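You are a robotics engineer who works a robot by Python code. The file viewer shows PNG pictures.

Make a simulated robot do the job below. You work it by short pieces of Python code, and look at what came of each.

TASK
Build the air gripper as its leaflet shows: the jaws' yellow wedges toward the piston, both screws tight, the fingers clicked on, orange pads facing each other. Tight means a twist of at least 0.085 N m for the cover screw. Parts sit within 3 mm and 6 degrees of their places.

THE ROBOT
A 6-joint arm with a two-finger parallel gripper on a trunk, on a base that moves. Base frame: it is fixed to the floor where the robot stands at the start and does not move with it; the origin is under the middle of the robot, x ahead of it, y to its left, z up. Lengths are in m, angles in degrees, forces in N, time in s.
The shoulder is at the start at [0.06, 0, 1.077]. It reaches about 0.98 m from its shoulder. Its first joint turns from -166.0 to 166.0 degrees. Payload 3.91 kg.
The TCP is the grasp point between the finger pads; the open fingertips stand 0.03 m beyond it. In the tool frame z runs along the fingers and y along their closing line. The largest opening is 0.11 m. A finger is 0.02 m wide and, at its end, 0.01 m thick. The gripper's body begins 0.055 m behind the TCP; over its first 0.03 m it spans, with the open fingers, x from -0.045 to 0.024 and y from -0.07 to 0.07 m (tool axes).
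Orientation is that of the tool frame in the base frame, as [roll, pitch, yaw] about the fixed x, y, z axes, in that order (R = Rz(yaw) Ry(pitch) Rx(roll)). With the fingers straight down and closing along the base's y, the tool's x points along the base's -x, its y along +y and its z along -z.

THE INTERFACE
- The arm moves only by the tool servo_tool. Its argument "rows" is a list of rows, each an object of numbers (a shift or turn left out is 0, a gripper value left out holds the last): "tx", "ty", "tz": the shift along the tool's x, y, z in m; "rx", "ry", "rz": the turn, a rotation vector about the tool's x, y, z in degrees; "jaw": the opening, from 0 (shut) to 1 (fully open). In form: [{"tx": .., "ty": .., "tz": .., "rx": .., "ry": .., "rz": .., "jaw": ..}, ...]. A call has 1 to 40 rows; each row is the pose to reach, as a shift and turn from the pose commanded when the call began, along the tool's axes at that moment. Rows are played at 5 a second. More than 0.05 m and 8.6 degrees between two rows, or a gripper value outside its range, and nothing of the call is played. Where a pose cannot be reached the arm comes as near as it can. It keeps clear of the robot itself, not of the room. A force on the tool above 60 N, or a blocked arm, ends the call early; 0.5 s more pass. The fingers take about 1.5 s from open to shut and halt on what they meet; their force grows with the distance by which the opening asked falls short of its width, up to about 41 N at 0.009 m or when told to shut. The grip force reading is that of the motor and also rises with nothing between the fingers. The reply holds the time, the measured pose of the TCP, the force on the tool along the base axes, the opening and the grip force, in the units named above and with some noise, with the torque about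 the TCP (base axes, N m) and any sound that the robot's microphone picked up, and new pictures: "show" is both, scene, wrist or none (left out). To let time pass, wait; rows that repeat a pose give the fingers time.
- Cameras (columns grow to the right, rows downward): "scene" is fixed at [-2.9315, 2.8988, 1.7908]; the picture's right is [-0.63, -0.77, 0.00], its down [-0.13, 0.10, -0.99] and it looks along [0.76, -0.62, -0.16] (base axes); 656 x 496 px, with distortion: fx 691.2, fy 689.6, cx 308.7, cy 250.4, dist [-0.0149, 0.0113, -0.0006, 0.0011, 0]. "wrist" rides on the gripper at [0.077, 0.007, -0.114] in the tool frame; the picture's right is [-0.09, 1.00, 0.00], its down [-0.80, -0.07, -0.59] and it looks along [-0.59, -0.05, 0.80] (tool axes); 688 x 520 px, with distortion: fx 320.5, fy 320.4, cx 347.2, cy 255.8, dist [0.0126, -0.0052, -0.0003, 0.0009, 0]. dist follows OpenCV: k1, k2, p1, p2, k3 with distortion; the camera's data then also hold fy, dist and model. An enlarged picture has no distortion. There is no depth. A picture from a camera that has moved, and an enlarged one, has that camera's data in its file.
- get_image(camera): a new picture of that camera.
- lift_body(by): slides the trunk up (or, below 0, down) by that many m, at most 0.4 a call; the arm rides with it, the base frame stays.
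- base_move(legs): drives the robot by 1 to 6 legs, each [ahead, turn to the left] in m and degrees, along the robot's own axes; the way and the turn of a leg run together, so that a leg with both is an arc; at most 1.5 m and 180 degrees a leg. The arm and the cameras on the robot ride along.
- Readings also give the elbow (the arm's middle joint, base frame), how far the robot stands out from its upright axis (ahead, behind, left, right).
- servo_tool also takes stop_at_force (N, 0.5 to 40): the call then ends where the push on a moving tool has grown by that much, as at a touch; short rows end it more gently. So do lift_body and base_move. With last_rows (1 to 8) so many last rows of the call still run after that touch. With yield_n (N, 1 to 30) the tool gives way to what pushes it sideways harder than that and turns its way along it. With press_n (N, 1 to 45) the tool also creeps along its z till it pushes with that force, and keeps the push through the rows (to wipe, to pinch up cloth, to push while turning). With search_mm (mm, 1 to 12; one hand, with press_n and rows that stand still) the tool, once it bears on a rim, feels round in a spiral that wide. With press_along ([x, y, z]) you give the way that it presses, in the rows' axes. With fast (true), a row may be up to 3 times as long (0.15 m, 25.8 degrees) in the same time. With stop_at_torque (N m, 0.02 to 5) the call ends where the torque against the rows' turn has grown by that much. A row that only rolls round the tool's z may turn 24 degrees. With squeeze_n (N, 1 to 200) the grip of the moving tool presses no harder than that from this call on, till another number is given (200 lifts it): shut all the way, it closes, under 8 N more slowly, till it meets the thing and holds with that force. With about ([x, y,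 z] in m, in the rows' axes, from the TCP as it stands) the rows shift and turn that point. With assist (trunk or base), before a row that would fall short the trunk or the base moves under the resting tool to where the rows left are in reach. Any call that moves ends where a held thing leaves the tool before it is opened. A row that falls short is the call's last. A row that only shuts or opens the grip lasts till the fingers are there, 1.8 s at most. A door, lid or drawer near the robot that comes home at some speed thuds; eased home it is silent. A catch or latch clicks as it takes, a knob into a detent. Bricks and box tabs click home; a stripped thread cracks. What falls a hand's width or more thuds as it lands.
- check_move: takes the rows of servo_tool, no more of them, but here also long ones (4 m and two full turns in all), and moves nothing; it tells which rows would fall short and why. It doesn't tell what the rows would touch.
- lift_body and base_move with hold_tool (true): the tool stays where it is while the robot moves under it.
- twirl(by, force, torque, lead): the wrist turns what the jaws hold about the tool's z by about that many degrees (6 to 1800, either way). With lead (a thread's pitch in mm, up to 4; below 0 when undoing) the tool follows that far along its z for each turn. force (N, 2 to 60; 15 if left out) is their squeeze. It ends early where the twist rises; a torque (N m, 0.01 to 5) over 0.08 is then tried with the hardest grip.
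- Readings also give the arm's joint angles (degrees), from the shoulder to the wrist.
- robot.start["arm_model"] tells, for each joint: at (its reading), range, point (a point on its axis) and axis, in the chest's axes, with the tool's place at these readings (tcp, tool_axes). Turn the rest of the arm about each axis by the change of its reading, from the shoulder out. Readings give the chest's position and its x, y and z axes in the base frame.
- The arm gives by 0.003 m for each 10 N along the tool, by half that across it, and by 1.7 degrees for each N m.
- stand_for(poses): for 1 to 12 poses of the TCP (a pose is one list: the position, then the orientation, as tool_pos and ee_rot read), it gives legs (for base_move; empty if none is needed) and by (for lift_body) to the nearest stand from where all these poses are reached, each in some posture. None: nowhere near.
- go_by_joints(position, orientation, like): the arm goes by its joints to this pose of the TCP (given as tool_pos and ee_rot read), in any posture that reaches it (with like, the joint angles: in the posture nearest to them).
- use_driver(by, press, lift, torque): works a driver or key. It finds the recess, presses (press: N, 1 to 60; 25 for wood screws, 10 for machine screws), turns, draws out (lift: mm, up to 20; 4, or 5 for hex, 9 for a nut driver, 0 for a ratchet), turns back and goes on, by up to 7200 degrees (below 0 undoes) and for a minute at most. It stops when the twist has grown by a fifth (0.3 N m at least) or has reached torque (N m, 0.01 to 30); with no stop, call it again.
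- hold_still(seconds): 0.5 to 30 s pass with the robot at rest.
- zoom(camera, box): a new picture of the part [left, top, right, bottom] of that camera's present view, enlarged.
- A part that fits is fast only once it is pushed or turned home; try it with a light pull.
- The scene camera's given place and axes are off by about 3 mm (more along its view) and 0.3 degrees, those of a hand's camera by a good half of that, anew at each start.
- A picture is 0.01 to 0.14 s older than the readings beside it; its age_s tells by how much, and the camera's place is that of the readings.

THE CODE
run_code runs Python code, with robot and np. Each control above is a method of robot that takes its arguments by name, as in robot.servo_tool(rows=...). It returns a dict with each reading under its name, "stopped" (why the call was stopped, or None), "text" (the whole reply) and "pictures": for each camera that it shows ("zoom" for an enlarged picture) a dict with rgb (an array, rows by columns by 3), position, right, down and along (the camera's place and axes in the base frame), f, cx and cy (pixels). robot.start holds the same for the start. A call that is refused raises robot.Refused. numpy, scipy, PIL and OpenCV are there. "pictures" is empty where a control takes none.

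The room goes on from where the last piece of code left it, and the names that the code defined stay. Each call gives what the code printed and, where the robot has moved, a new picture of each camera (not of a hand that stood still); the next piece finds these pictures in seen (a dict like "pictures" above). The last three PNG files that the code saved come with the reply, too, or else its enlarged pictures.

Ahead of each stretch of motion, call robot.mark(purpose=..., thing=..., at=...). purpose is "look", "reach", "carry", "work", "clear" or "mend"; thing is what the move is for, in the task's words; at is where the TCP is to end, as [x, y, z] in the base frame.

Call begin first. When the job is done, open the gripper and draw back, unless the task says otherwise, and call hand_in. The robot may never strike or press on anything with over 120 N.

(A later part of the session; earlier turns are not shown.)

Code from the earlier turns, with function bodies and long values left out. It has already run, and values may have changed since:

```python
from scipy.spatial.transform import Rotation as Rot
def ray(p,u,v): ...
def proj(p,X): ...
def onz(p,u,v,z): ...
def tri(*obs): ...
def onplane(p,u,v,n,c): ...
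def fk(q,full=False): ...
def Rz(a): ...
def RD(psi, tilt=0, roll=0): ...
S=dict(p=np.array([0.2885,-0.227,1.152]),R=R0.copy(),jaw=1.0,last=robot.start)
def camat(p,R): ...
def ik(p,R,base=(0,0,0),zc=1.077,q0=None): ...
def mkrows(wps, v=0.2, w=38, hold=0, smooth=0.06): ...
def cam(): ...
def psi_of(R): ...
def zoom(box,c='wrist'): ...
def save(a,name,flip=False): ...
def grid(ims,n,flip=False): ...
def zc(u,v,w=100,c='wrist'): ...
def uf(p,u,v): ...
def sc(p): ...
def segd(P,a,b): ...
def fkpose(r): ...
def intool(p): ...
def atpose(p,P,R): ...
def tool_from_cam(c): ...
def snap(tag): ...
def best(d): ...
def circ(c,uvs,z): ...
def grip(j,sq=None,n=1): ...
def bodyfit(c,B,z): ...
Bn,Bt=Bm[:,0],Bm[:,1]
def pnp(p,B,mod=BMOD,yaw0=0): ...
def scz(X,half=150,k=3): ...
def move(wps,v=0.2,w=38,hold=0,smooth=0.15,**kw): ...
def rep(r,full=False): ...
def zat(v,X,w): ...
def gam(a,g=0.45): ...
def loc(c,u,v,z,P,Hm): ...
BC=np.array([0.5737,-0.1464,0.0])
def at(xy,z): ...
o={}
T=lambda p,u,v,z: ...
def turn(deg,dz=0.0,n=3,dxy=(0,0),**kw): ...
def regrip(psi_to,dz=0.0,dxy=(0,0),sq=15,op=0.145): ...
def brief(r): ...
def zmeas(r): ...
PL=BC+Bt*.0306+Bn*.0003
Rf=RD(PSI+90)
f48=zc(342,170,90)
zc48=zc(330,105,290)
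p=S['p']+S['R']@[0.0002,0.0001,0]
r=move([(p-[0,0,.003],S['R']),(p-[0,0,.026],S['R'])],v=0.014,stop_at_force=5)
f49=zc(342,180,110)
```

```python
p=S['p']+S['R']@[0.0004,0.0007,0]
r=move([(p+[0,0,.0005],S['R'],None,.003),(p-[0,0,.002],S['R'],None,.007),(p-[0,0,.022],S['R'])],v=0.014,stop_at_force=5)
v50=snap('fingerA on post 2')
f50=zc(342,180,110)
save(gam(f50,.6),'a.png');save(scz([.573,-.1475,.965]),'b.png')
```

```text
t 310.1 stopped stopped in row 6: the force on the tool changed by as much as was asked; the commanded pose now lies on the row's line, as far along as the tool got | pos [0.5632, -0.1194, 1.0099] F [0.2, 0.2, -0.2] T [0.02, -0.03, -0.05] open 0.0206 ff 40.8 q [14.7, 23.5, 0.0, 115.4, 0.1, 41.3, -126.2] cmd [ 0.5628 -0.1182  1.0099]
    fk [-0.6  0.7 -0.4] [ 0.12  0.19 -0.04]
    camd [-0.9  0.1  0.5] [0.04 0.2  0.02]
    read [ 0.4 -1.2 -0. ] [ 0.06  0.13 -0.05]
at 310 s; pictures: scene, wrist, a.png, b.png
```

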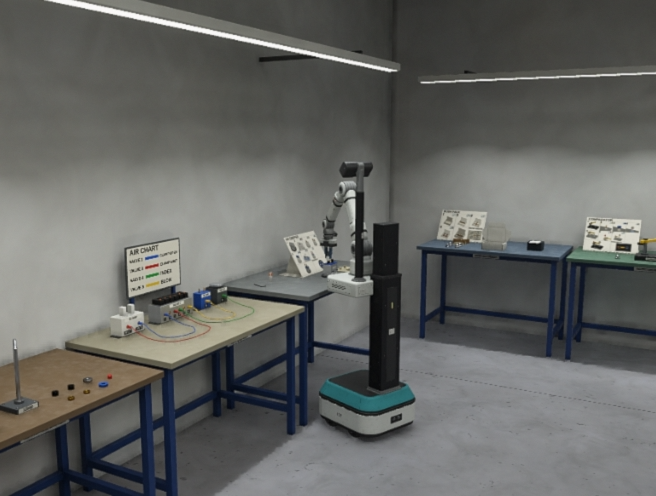

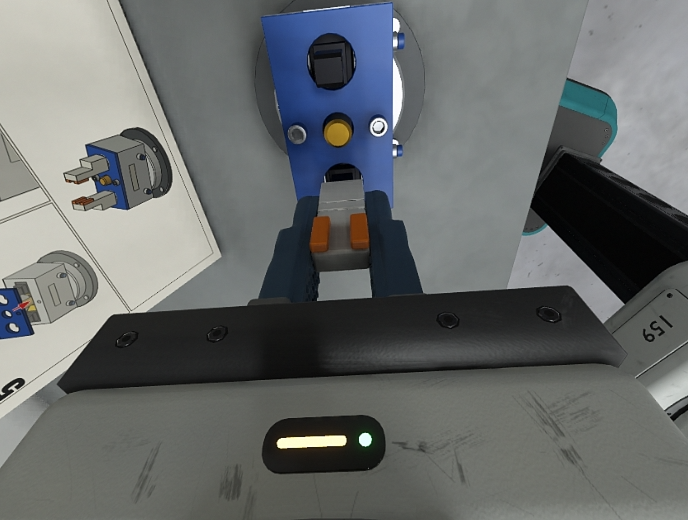

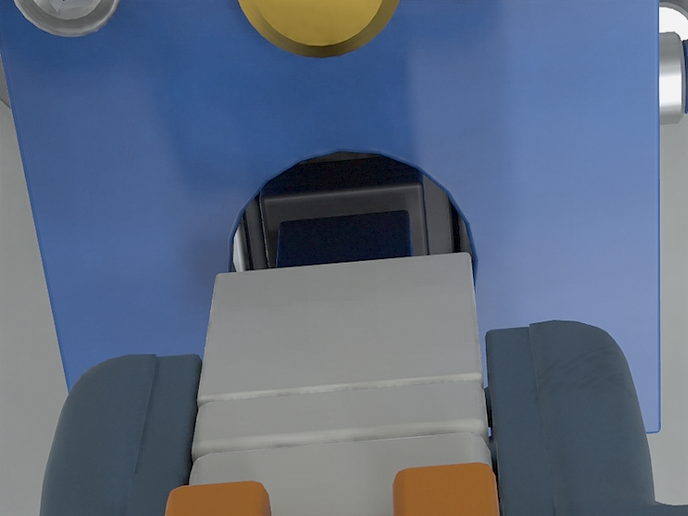

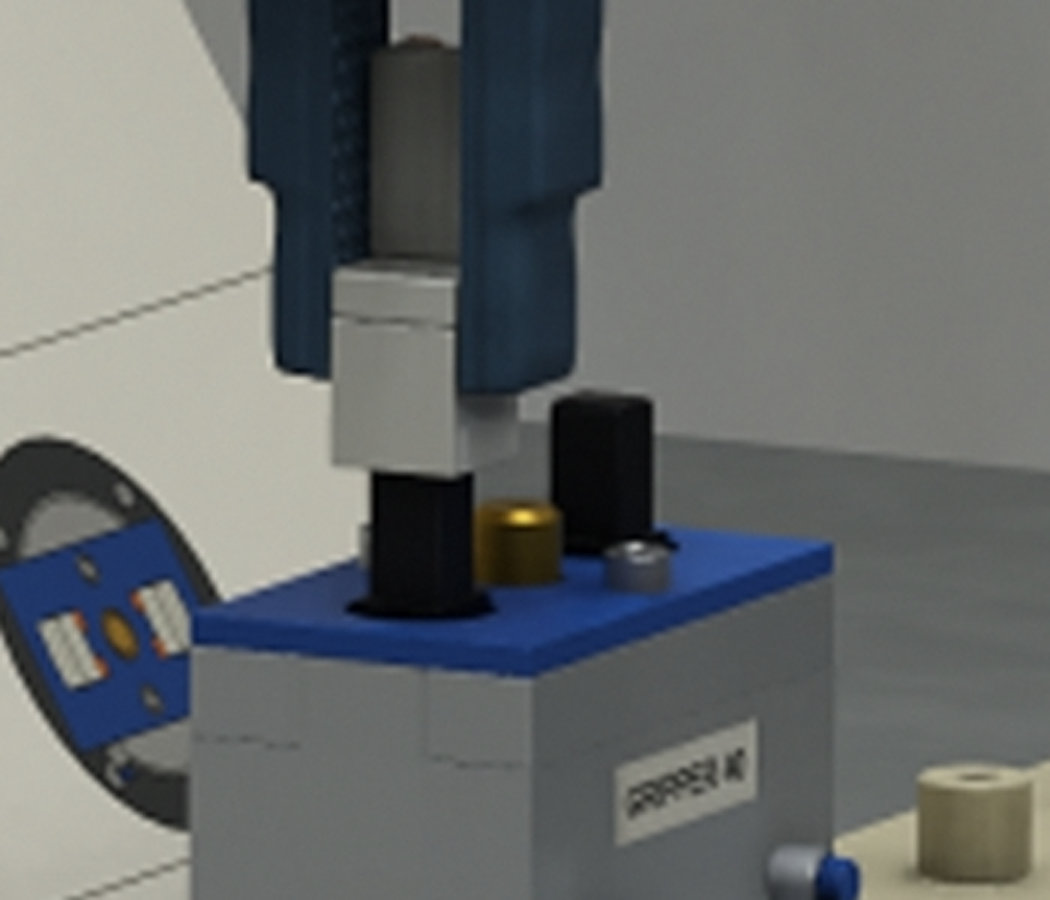

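```python
robot.mark(purpose='work',thing='first finger',at=list(at(PL,0.991)))
def sync(r):
    S['last']=r;S['p']=(np.array(r['tool_pos'])+fkpose(r)[0]+tool_from_cam(cam())[0])/3
r=robot.servo_tool(rows=[{'tz':0.0}]*5,press_n=18,search_mm=2);sync(r);print(r['text'])
v51=snap('fingerA pressed')
f51=zc(342,180,110)
save(gam(f51,.6),'a.png');save(scz([.573,-.1475,.965]),'b.png')
```

```text
time_s: 313.2
tool_pos: [0.563, -0.1177, 0.9894]
ee_rot: [179.9, -0.8, -68.6]
wrist_force: [-0.3, 1.2, 1.7]
mean force: [-0.25, 0.33, 3.45]
wrist_torque: [0.02, -0.01, 0.01]
opening: 0.0206
finger_force: 41.1
joint angles: [14.3, 25.5, 0.0, 116.2, -1.1, 38.1, -124.8]
elbow: [0.3094, -0.0498, 1.4616]
joints allow a turn about the tool's z of: [290.0, -40.0]
the tool went since the first touch: [0.0008, 0.0004, -0.0008]
trunk travel left (down, up): [-0.543, 0.067]
robot x, y, heading: [0.0501, 0.0016, 0.3]
stands out: [0.572, 0.26, 0.263, 0.263]
chest position: [0.0521, 0.0004, 1.1165]
chest axes: [[1.0, -0.0003, 0.0001], [0.0003, 1.0, 0.0], [-0.0001, 0.0, 1.0]]
heard: snap
stopped in row 5: it sank and bears again, or is held from two sides; the commanded pose is now the measured one
    fk [ 0.   0.2 -0.1] [-0.71 -0.03 -0.1 ]
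    camd [-0.   0.1  0.4] [-0.77  0.01  0.06]
    read [-0.  -0.3 -0.2] [-0.78 -0.2  -0.05]
at 313 s; pictures: scene, wrist, a.png, b.png
```

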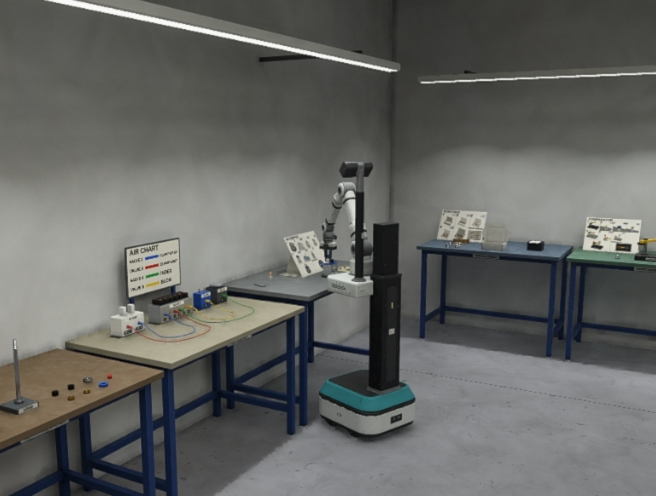

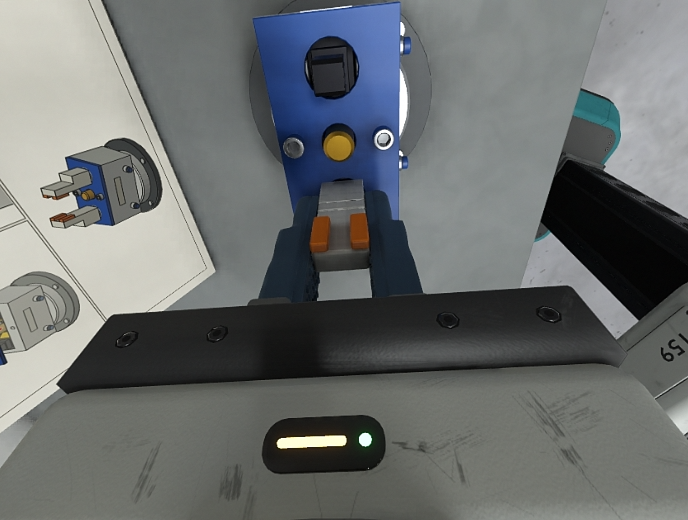

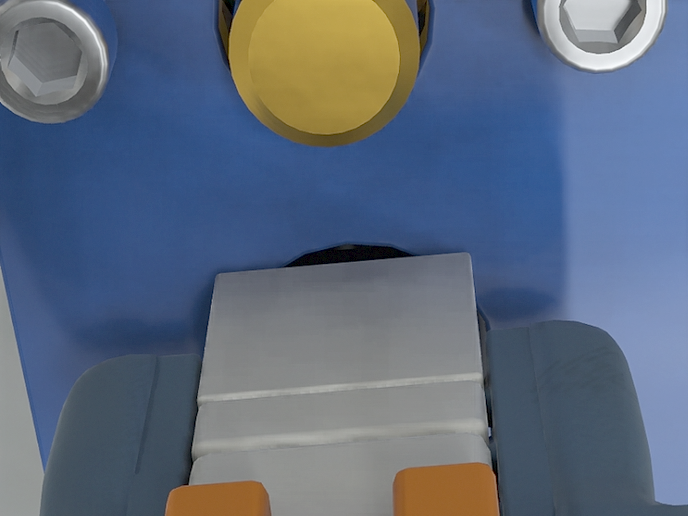

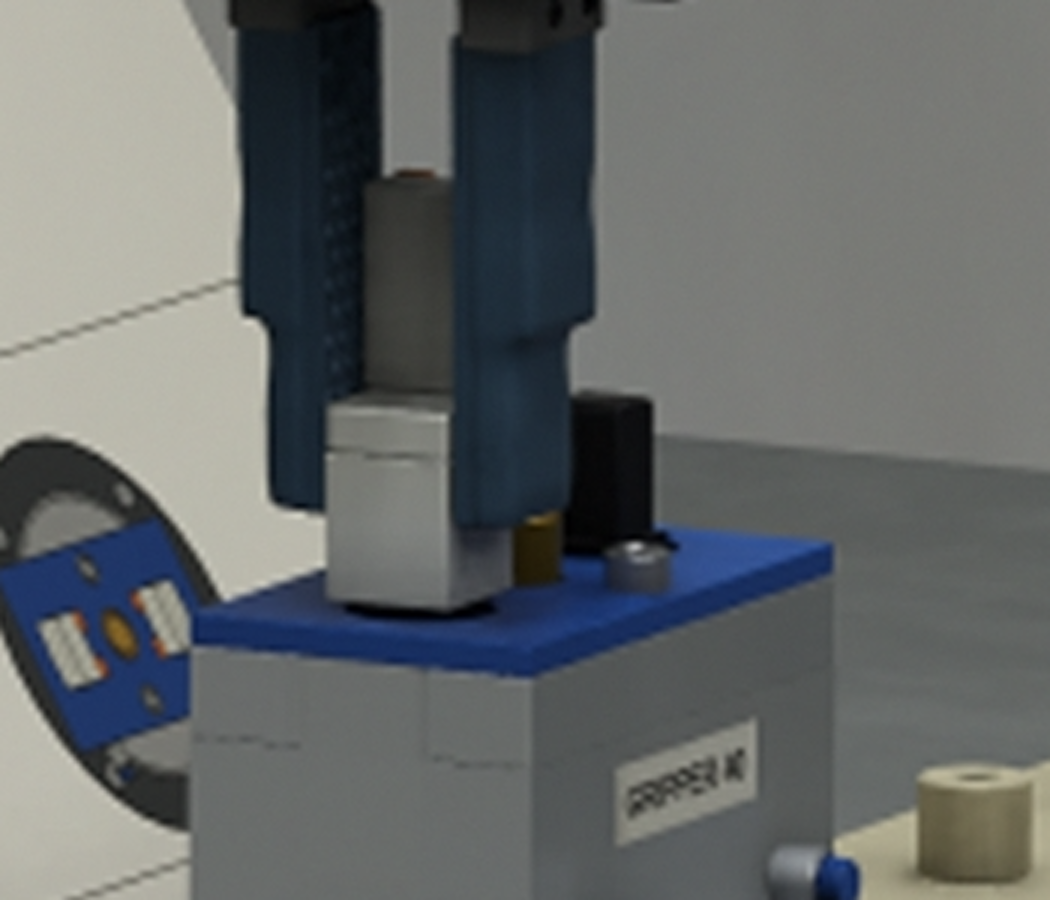

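```python
S['R']=Rot.from_rotvec(np.radians([-0.02,-0.03,0])).as_matrix()@best(v51)[1]
r=move([(S['p']+[0,0,.004],S['R'])],v=0.004,stop_at_force=5);print(r['text'])
save(scz([.573,-.1475,.965]),'b.png')
```

```text
t 315.1 stopped stopped in row 7: the force on the tool changed by as much as was asked; the commanded pose now lies on the row's line, as far along as the tool got | pos [0.5633, -0.1178, 0.9896] F [-0.4, -0.2, -1.2] T [-0.04, 0.01, 0.01] open 0.0206 ff 41.3 q [14.2, 25.5, 0.0, 116.2, -1.3, 38.2, -124.6] cmd [ 0.563  -0.1174  0.9897]
time_s: 315.1
tool_pos: [0.5633, -0.1178, 0.9896]
ee_rot: [179.6, -0.7, -68.6]
wrist_force: [-0.4, -0.2, -1.2]
wrist_torque: [-0.04, 0.01, 0.01]
opening: 0.0206
finger_force: 41.3
joint angles: [14.2, 25.5, 0.0, 116.2, -1.3, 38.2, -124.6]
elbow: [0.3094, -0.0498, 1.4616]
joints allow a turn about the tool's z of: [290.0, -40.0]
trunk travel left (down, up): [-0.542, 0.068]
robot x, y, heading: [0.0501, 0.0016, 0.3]
stands out: [0.572, 0.26, 0.263, 0.263]
chest position: [0.0523, 0.0003, 1.1168]
chest axes: [[1.0, -0.0003, -0.0002], [0.0003, 1.0, 0.0], [0.0002, 0.0, 1.0]]
stopped in row 7: the force on the tool changed by as much as was asked; the commanded pose now lies on the row's line, as far along as the tool got
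at 315 s; pictures: scene, wrist, b.png
```

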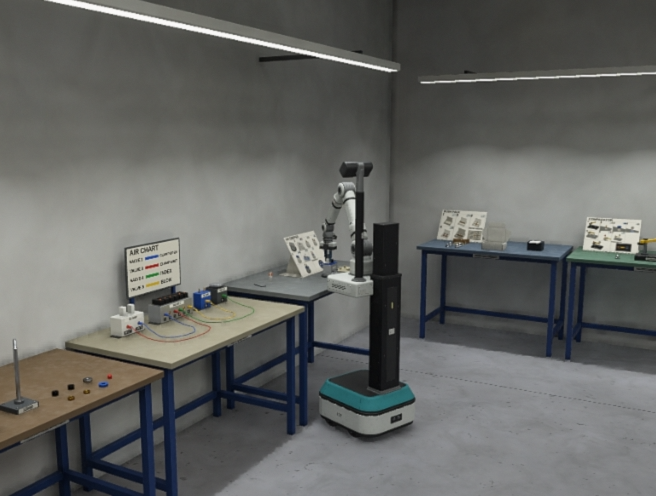

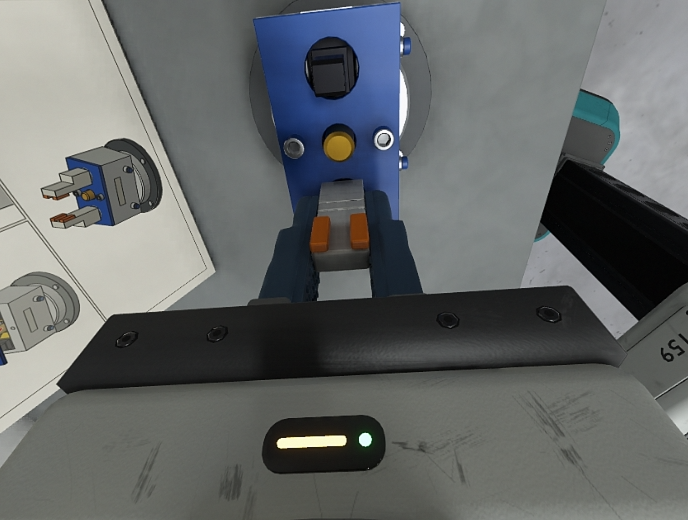

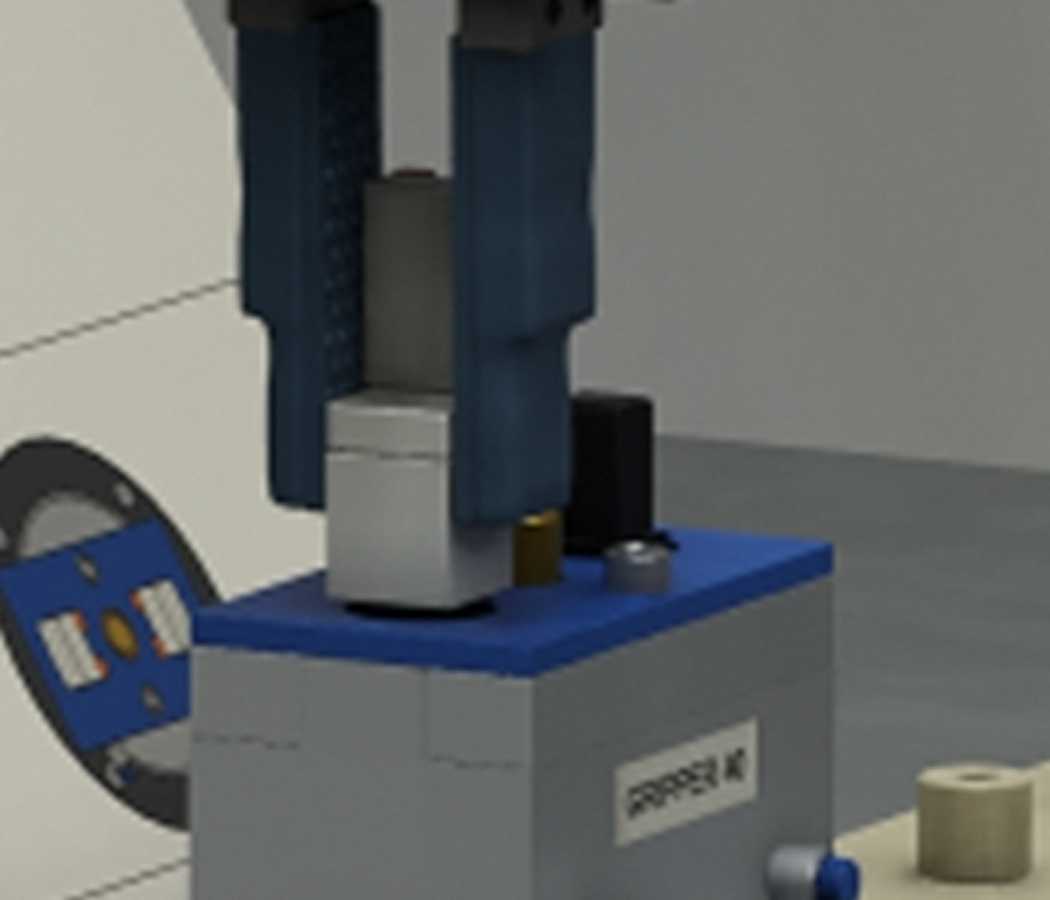

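```python
robot.mark(purpose='clear',thing='first finger',at=list(S['p']+[0,0,.06]))
r=grip(0.31)
FB=np.array([0.6964,0.2687,0]);hB=147.15
robot.mark(purpose='reach',thing='second finger',at=list(at(FB,0.892)))
p0=S['p'].copy()
r=move([(p0+[0,0,.06],S['R'],0.34,.1),(p0+[0,.015,.072],RD(113)),([0.61,0.10,1.05],RD(130),0.4),(at(FB,0.995),RD(hB)),(at(FB,0.955),RD(hB),None,.1)],v=0.22,hold=1)
v52=snap('over fingerB')
f52=zat(v52,at(FB,.885),130)
save(f52,'a.png');save(grid([scz(at(FB,.895),120,3),scz([.573,-.1475,.97],120,3)],2),'b.png')
```

```text
t 315.9 stopped None | pos [0.5632, -0.1171, 0.9906] F [0.2, 0.8, -0.2] T [0.01, 0.0, -0.01] open 0.0346 ff 0.2 q [14.2, 25.5, 0.0, 116.1, -1.3, 38.3, -124.6] cmd [ 0.563  -0.1174  0.9897]
   {'mean force': [-0.11, -0.1, -0.03]}
t 319.6 stopped None | pos [0.696, 0.2688, 0.9545] F [0.1, -0.4, -0.1] T [0.0, -0.01, 0.01] open 0.0438 ff 0.2 q [-24.7, 48.7, 0.0, 78.3, 0.0, 53.2, -122.5] cmd [0.6964 0.2687 0.955 ]
    fk [ 0.2  0.2 -0.1] [-0.09  0.2   0.04]
    camd [-0.2  0.8 -0.1] [-0.2   0.23  0.1 ]
    read [-0.4  0.1 -0.5] [-0.11  0.19  0.05]
at 320 s; pictures: scene, wrist, a.png, b.png
```

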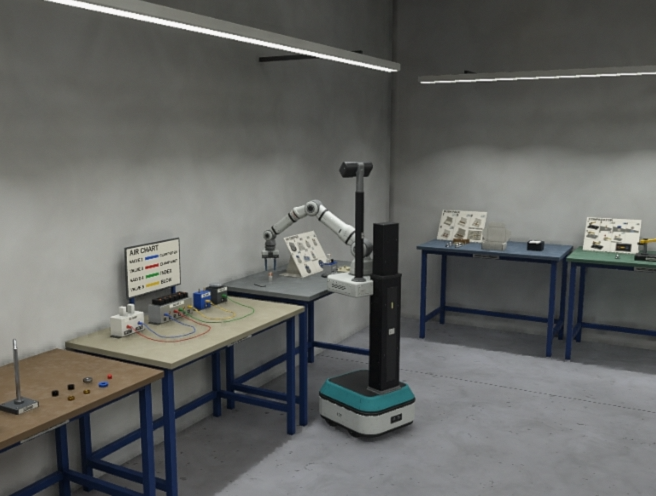

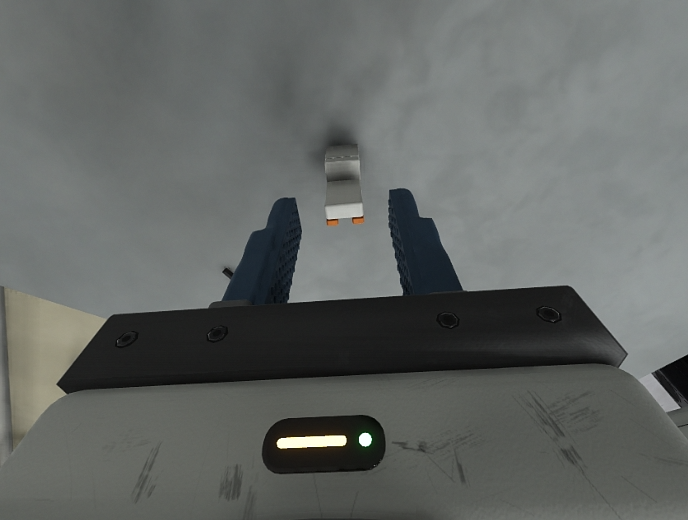

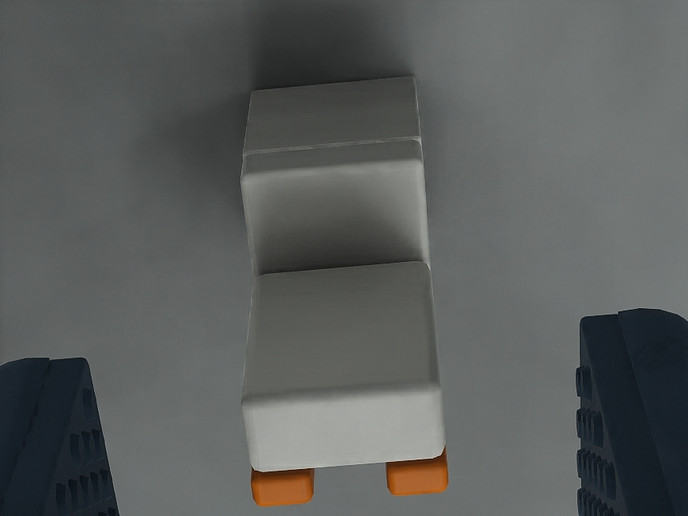

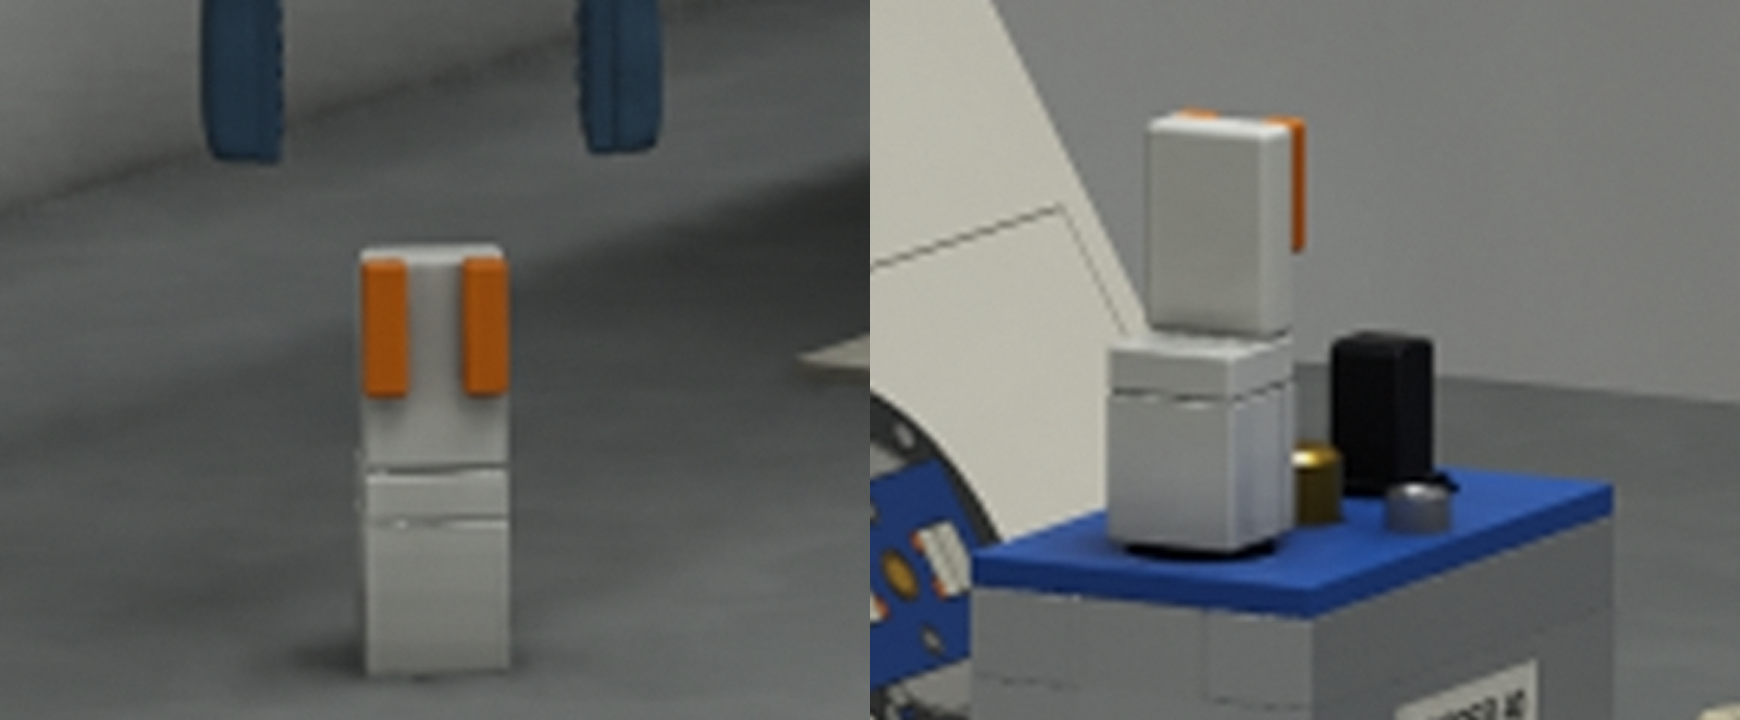

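```python
P,R=best(v52);Hm=Rz(psi_of(R))
for n,uvs,z in(('bottom',[(250,90),(415,75)],.85),('seam',[(243,153),(421,137)],.872),('top',[(251,473),(447,456)],.912)):
    o[n]=[loc(f52,u,v,z,P,Hm) for u,v in uvs];print(n,o[n])
off=np.mean(o['seam'],0)+[10.5,0];print(off);assert np.abs(off).max()<3
p=S['p']+Hm@np.r_[off*.0008,0]
r=move([(at(p,0.925),S['R'],0.34),(at(p,0.892),S['R'],0.3)],v=0.07)
r=grip(0,200,2);assert 0.019<r['opening']<0.022
v53=snap('fingerB gripped');dB=best(v53)[0][2]-0.85;print(dB)
PR=BC-Bt*.0293+Bn*.0002
robot.mark(purpose='carry',thing='second finger',at=list(at(PR,0.99)))
p0=S['p'].copy();pr=PR+[0.0003,0.0002,0]
r=move([(p0+[0,0,.02],S['R'],None,.08),(p0+[-.015,-.015,.10],S['R']),([0.60,0.05,1.075],RD(125)),(at(pr+[0,.02,0],1.08),Rf),(at(pr,1.07),Rf),(at(pr,1.04),Rf,None,.1),(at(pr,0.9705+dB),Rf,None,0.04)],v=0.2,hold=1)
v54=snap('fingerB over post')
f54=zc(342,175,100)
save(gam(f54,.6),'a.png');save(scz([.573,-.1475,.965]),'b.png')
```

```text
bottom [array([ -9.1 , -11.14]), array([-9.1 ,  9.96])]
seam [array([ -8.79, -10.91]), array([-8.81, 10.  ])]
top [array([ 11.21, -10.55]), array([11.04, 10.11])]
[ 1.7   -0.455]
t 321.5 stopped None | pos [0.6943, 0.271, 0.8929] F [0.2, 0.4, 0.0] T [-0.01, 0.0, 0.02] open 0.0337 ff 0.0 q [-24.8, 54.1, 0.0, 78.7, 0.0, 47.5, -122.3] cmd [0.6955 0.2697 0.892 ]
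t 322.4 stopped None | pos [0.6946, 0.271, 0.8925] F [-0.3, 0.2, 0.0] T [-0.01, 0.01, -0.01] open 0.0204 ff 40.4 q [-24.8, 54.1, 0.0, 78.7, 0.0, 47.5, -122.3] cmd [0.6955 0.2697 0.892 ]
   {'mean force': [0.01, 0.24, -0.14]}
    fk [-0.  -0.2  0.1] [-0.14  0.29 -0.06]
    camd [ 0.6 -0.5 -0.1] [-0.14  0.33 -0.  ]
    read [-0.9  1.3  0.5] [-0.06  0.28 -0.05]
0.04216499654881556
t 327.1 stopped None | pos [0.5842, -0.1737, 1.0143] F [0.6, -0.3, 0.6] T [-0.02, 0.02, 0.01] open 0.0204 ff 41.0 q [20.2, 27.3, 0.0, 107.9, 0.1, 44.9, -131.6] cmd [ 0.5849 -0.1734  1.0127]
    fk [ 0.6 -0.3  1.4] [ 0.11  0.08 -0.13]
    camd [ 0.1 -0.9  1.7] [0.1  0.26 0.03]
    read [-0.7 -0.3  1.6] [ 0.24  0.2  -0.15]
at 327 s; pictures: scene, wrist, a.png, b.png
```

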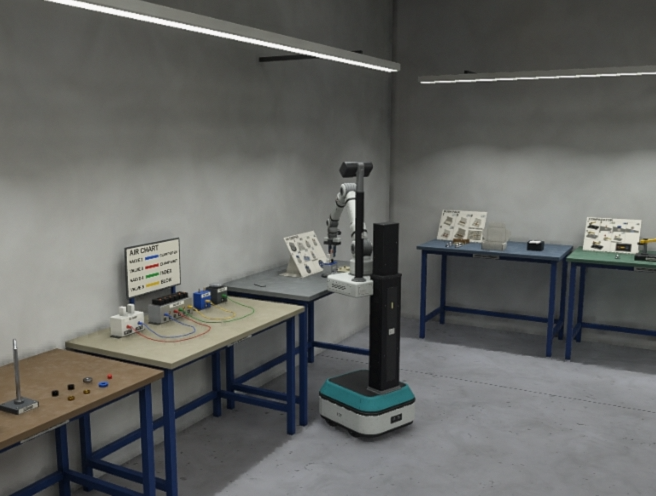

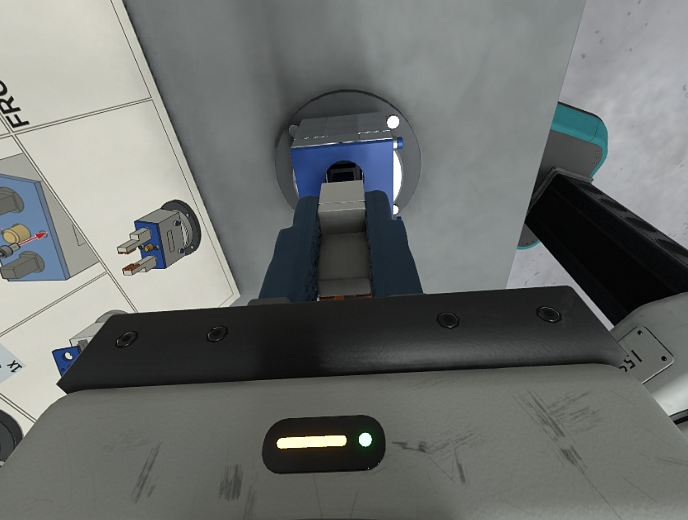

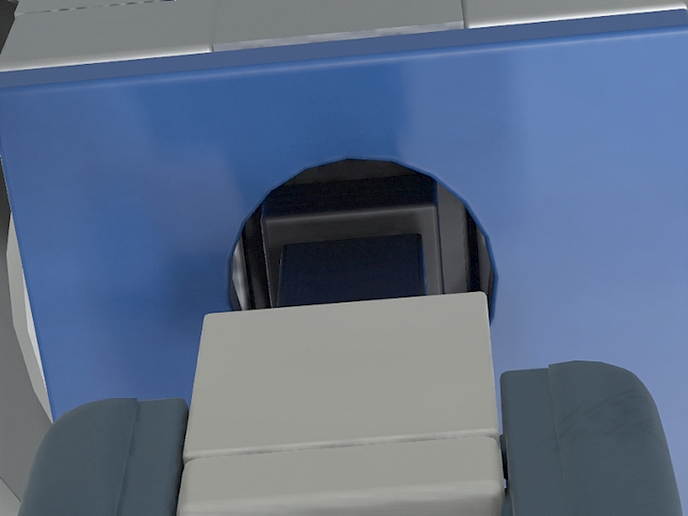

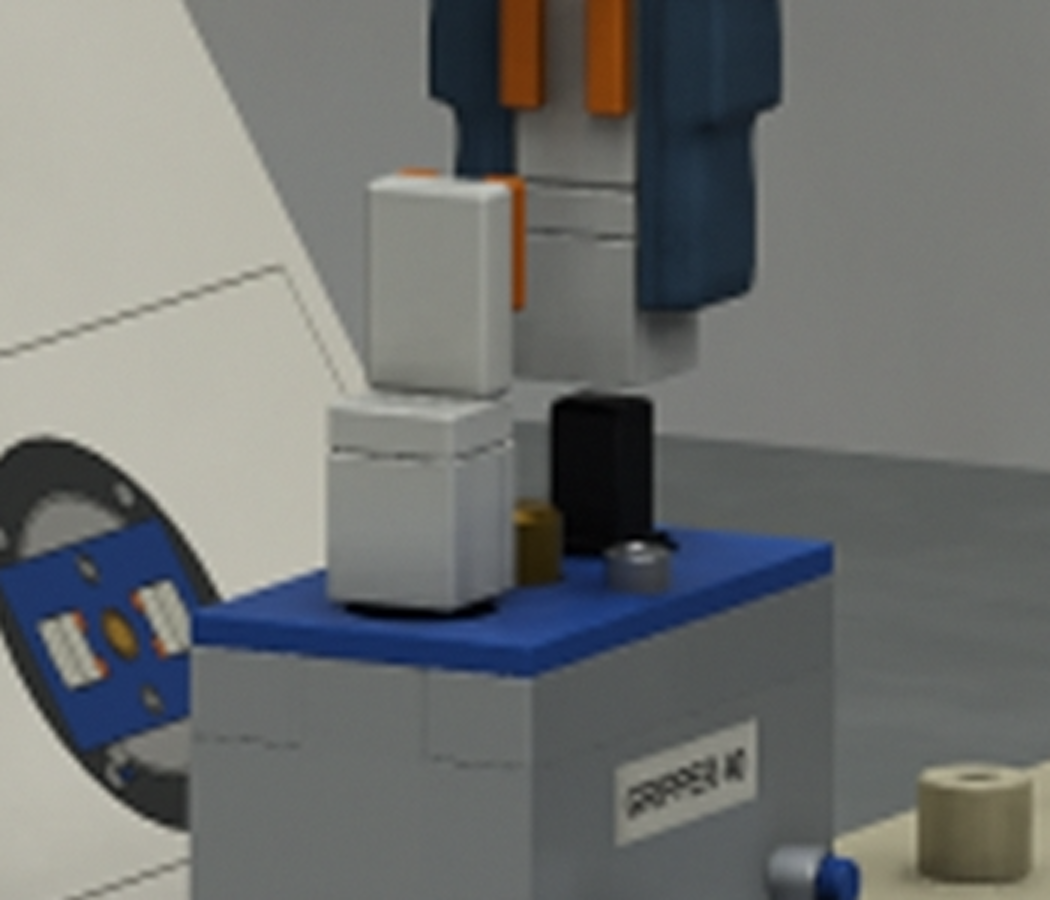

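```python
a=(T(f54,203.5,314,.0422)+T(f54,486.5,291,.0422))/2-[10.5,0,0];b=(T(f54,282,245,.0662)+T(f54,422,233,.0662))/2-[6,0,0]
d=b-a;print(a,b,d);assert np.abs(d[:2]).max()<1.3
robot.mark(purpose='work',thing='second finger',at=list(at(PR,0.99)))
r=robot.servo_tool(rows=[{'tz':0.0}]*5,press_n=18,search_mm=2);sync(r);print(r['text'])
v55=snap('fingerB pressed')
f55=zc(342,180,110)
save(gam(f55,.6),'a.png');save(scz([.573,-.1475,.965]),'b.png')
```

```text
[-0.045  0.13  42.2  ] [-0.255 -0.04  66.2  ] [-0.21 -0.17 24.  ]
time_s: 330.4
tool_pos: [0.5856, -0.1745, 0.9896]
ee_rot: [179.9, 0.8, -68.8]
wrist_force: [-0.4, -1.1, 1.6]
mean force: [-0.19, 0.0, 3.3]
wrist_torque: [-0.01, -0.08, 0.01]
opening: 0.0204
finger_force: 41.0
joint angles: [20.5, 29.9, 0.0, 108.4, 0.8, 42.2, -132.4]
elbow: [0.3272, -0.0791, 1.4454]
joints allow a turn about the tool's z of: [300.0, -40.0]
the tool went since the first touch: [0.0012, -0.0009, -0.0007]
trunk travel left (down, up): [-0.542, 0.068]
robot x, y, heading: [0.0501, 0.0016, 0.3]
stands out: [0.595, 0.26, 0.263, 0.277]
chest position: [0.052, 0.0004, 1.1165]
chest axes: [[1.0, -0.0003, 0.0001], [0.0003, 1.0, -0.0001], [-0.0001, 0.0001, 1.0]]
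heard: snap
stopped in row 5: it sank and bears again, or is held from two sides; the commanded pose is now the measured one
    fk [-0.2  0.4 -0.8] [ 0.67  0.28 -0.16]
    camd [ 0.2 -1.   0.5] [ 0.67  0.27 -0.03]
    read [0.  0.6 0.3] [ 0.71  0.38 -0.25]
at 330 s; pictures: scene, wrist, a.png, b.png
```

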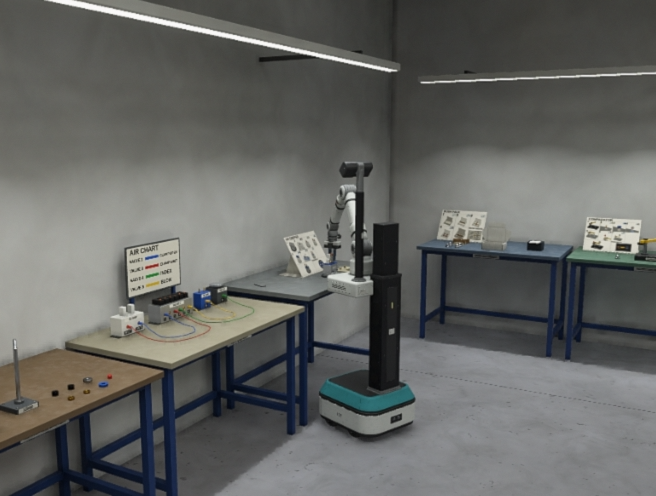

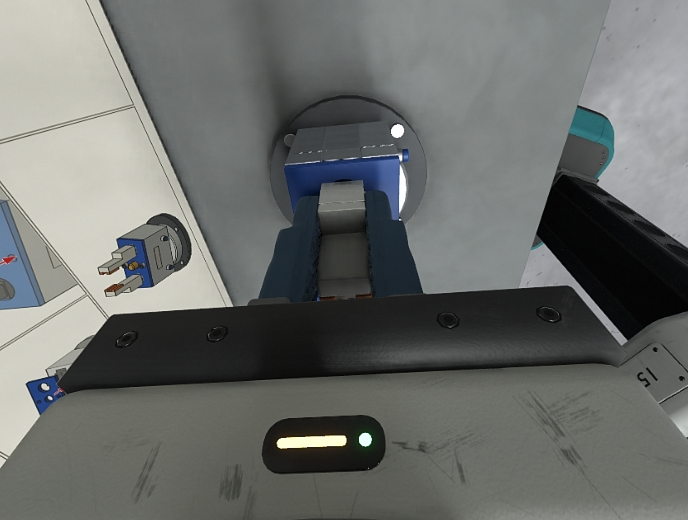

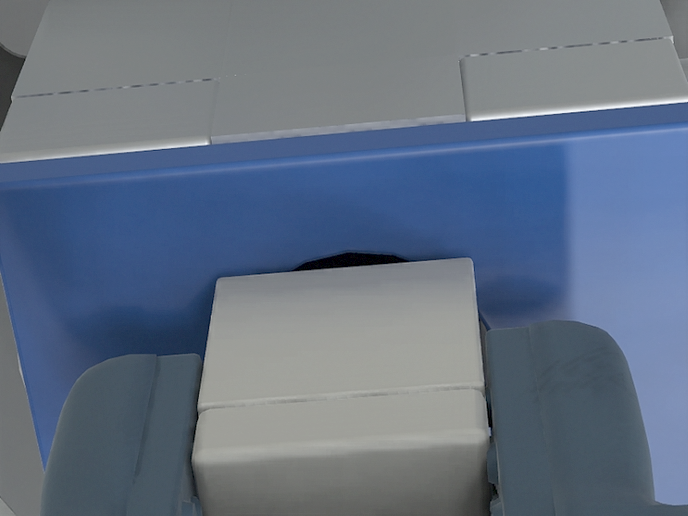

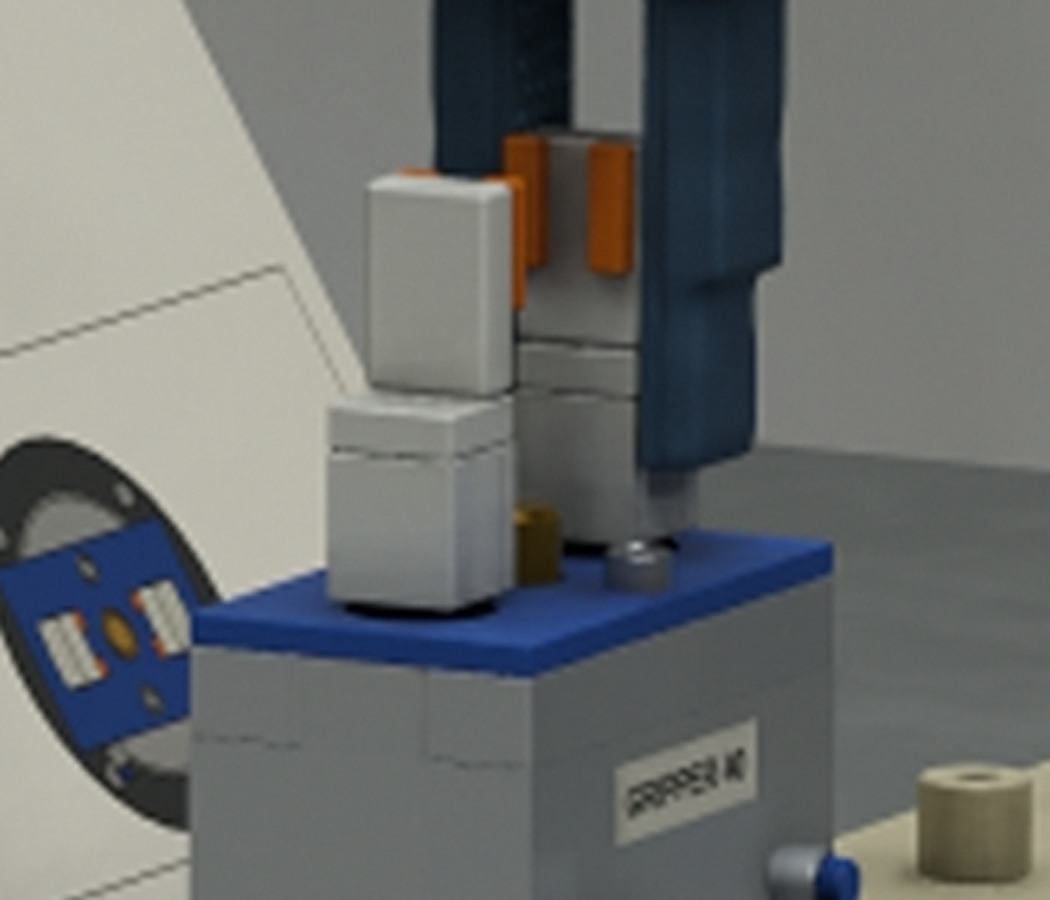

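```python
S['R']=best(v55)[1]
r=move([(S['p']+[0,0,.004],S['R'])],v=0.004,stop_at_force=5)
assert r['stopped'] and r['tool_pos'][2]<0.992
pe=np.array([0.56,-0.17,1.16])
robot.mark(purpose='clear',thing='second finger',at=list(pe))
r=grip(0.31)
p0=S['p'].copy()
r=move([(p0+[0,0,.065],S['R'],0.6,.1),(pe,Rf,1.0)],v=0.15,hold=1)
v56=snap('final')
fin=zat(v56,at(BC,.97),200)
save(fin,'a.png');save(scz([.573,-.1475,.965]),'b.png');save(zoom([240,215,360,305],'scene'),'c.png')
```

```text
t 332.8 stopped stopped in row 8: the force on the tool changed by as much as was asked; the commanded pose now lies on the row's line, as far along as the tool got | pos [0.5845, -0.1743, 0.9893] F [-1.2, 0.1, -1.4] T [-0.03, 0.08, 0.01] open 0.0204 ff 41.0 q [20.5, 29.9, 0.0, 108.3, 0.8, 42.4, -132.4] cmd [ 0.5856 -0.1751  0.9897]
t 333.4 stopped None | pos [0.5858, -0.1747, 0.9914] F [0.2, 0.9, 0.3] T [0.03, 0.02, -0.04] open 0.0343 ff 0.1 q [20.4, 29.8, 0.0, 108.4, 0.8, 42.5, -132.4] cmd [ 0.5856 -0.1751  0.9897]
   {'mean force': [-0.35, -0.34, -0.34]}
t 335.5 stopped None | pos [0.5611, -0.1705, 1.1606] F [-1.0, 0.4, 0.6] T [0.0, 0.03, 0.0] open 0.1097 ff 0.1 q [20.9, 13.8, 0.0, 102.7, 0.3, 63.7, -132.4] cmd [ 0.56 -0.17  1.16]
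    fk [ 0.5  0.1 -0. ] [ 0.33  0.11 -0.1 ]
    camd [ 0.7 -0.7  1.5] [ 0.27  0.21 -0.08]
    read [ 1.1 -0.5  0.6] [ 0.32  0.02 -0.05]
at 336 s; pictures: scene, wrist, a.png, b.png, c.png
```

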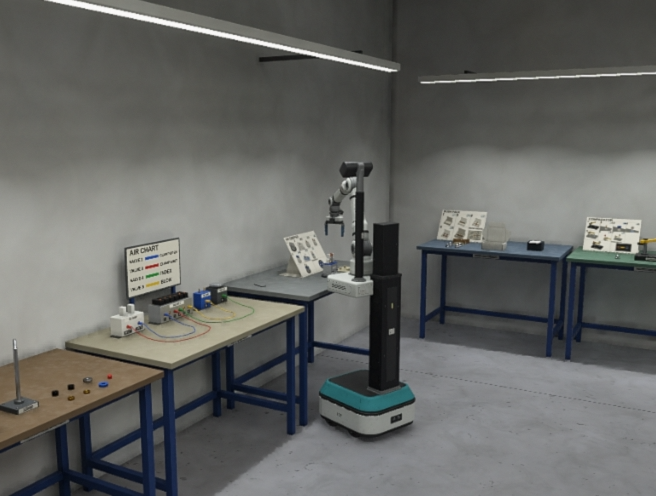

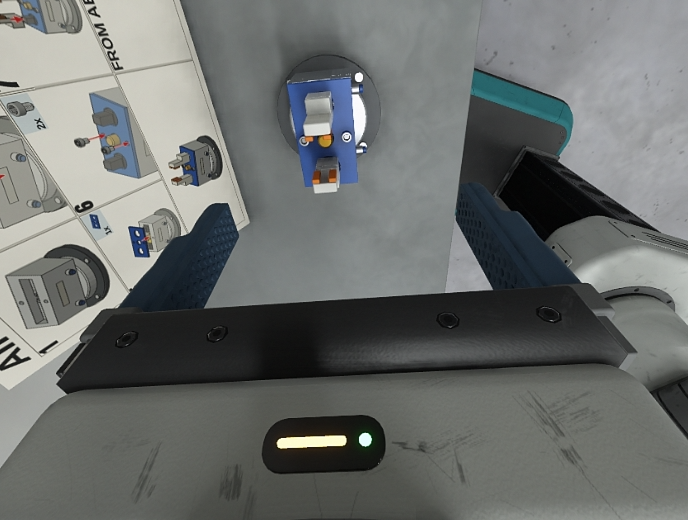

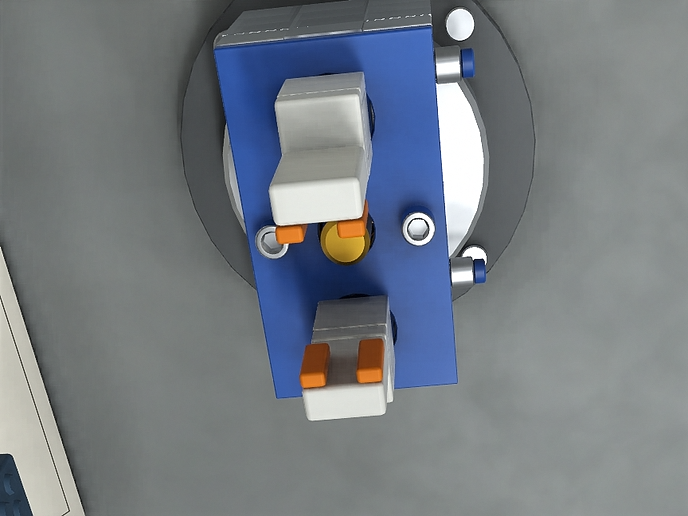

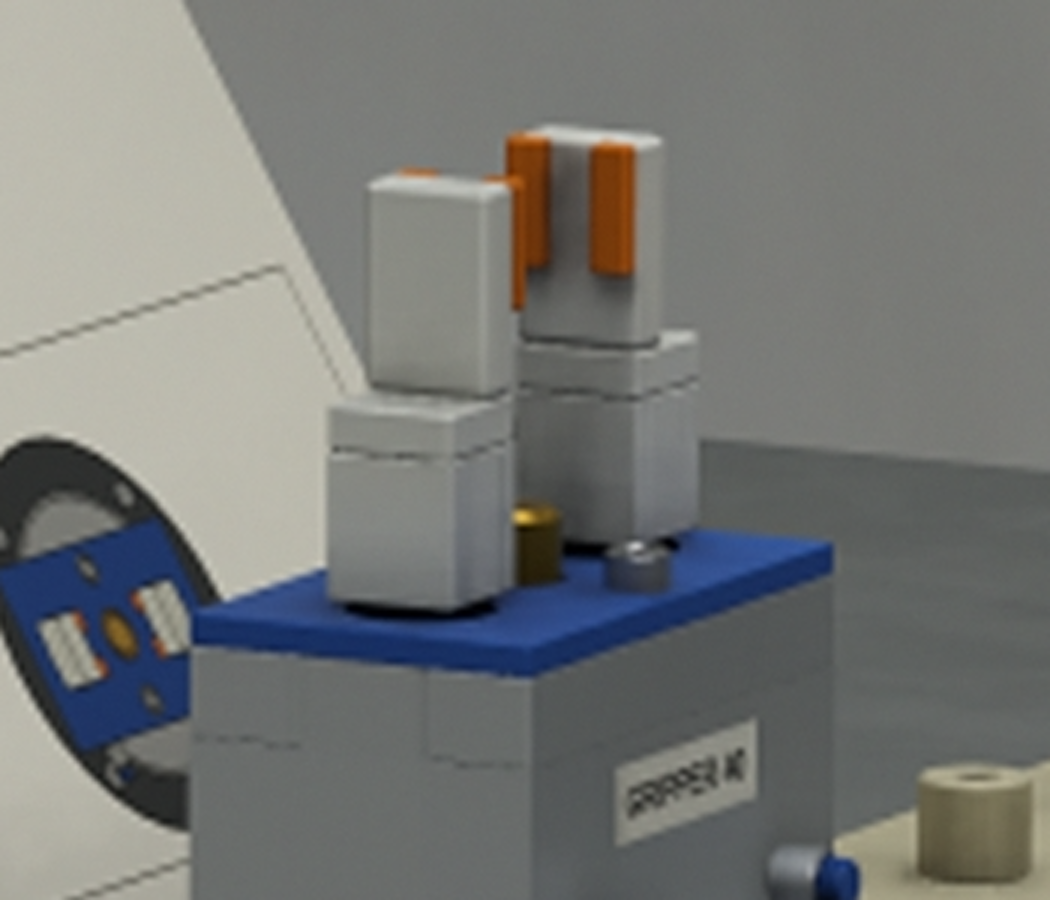

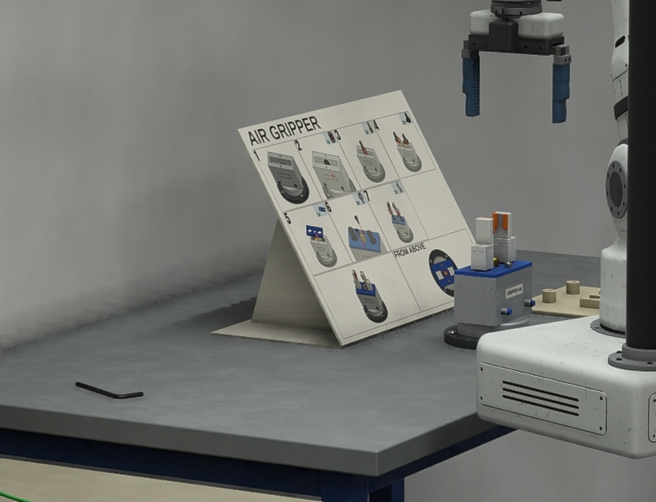

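Request:
hand_in()

```text
Handed in.
```

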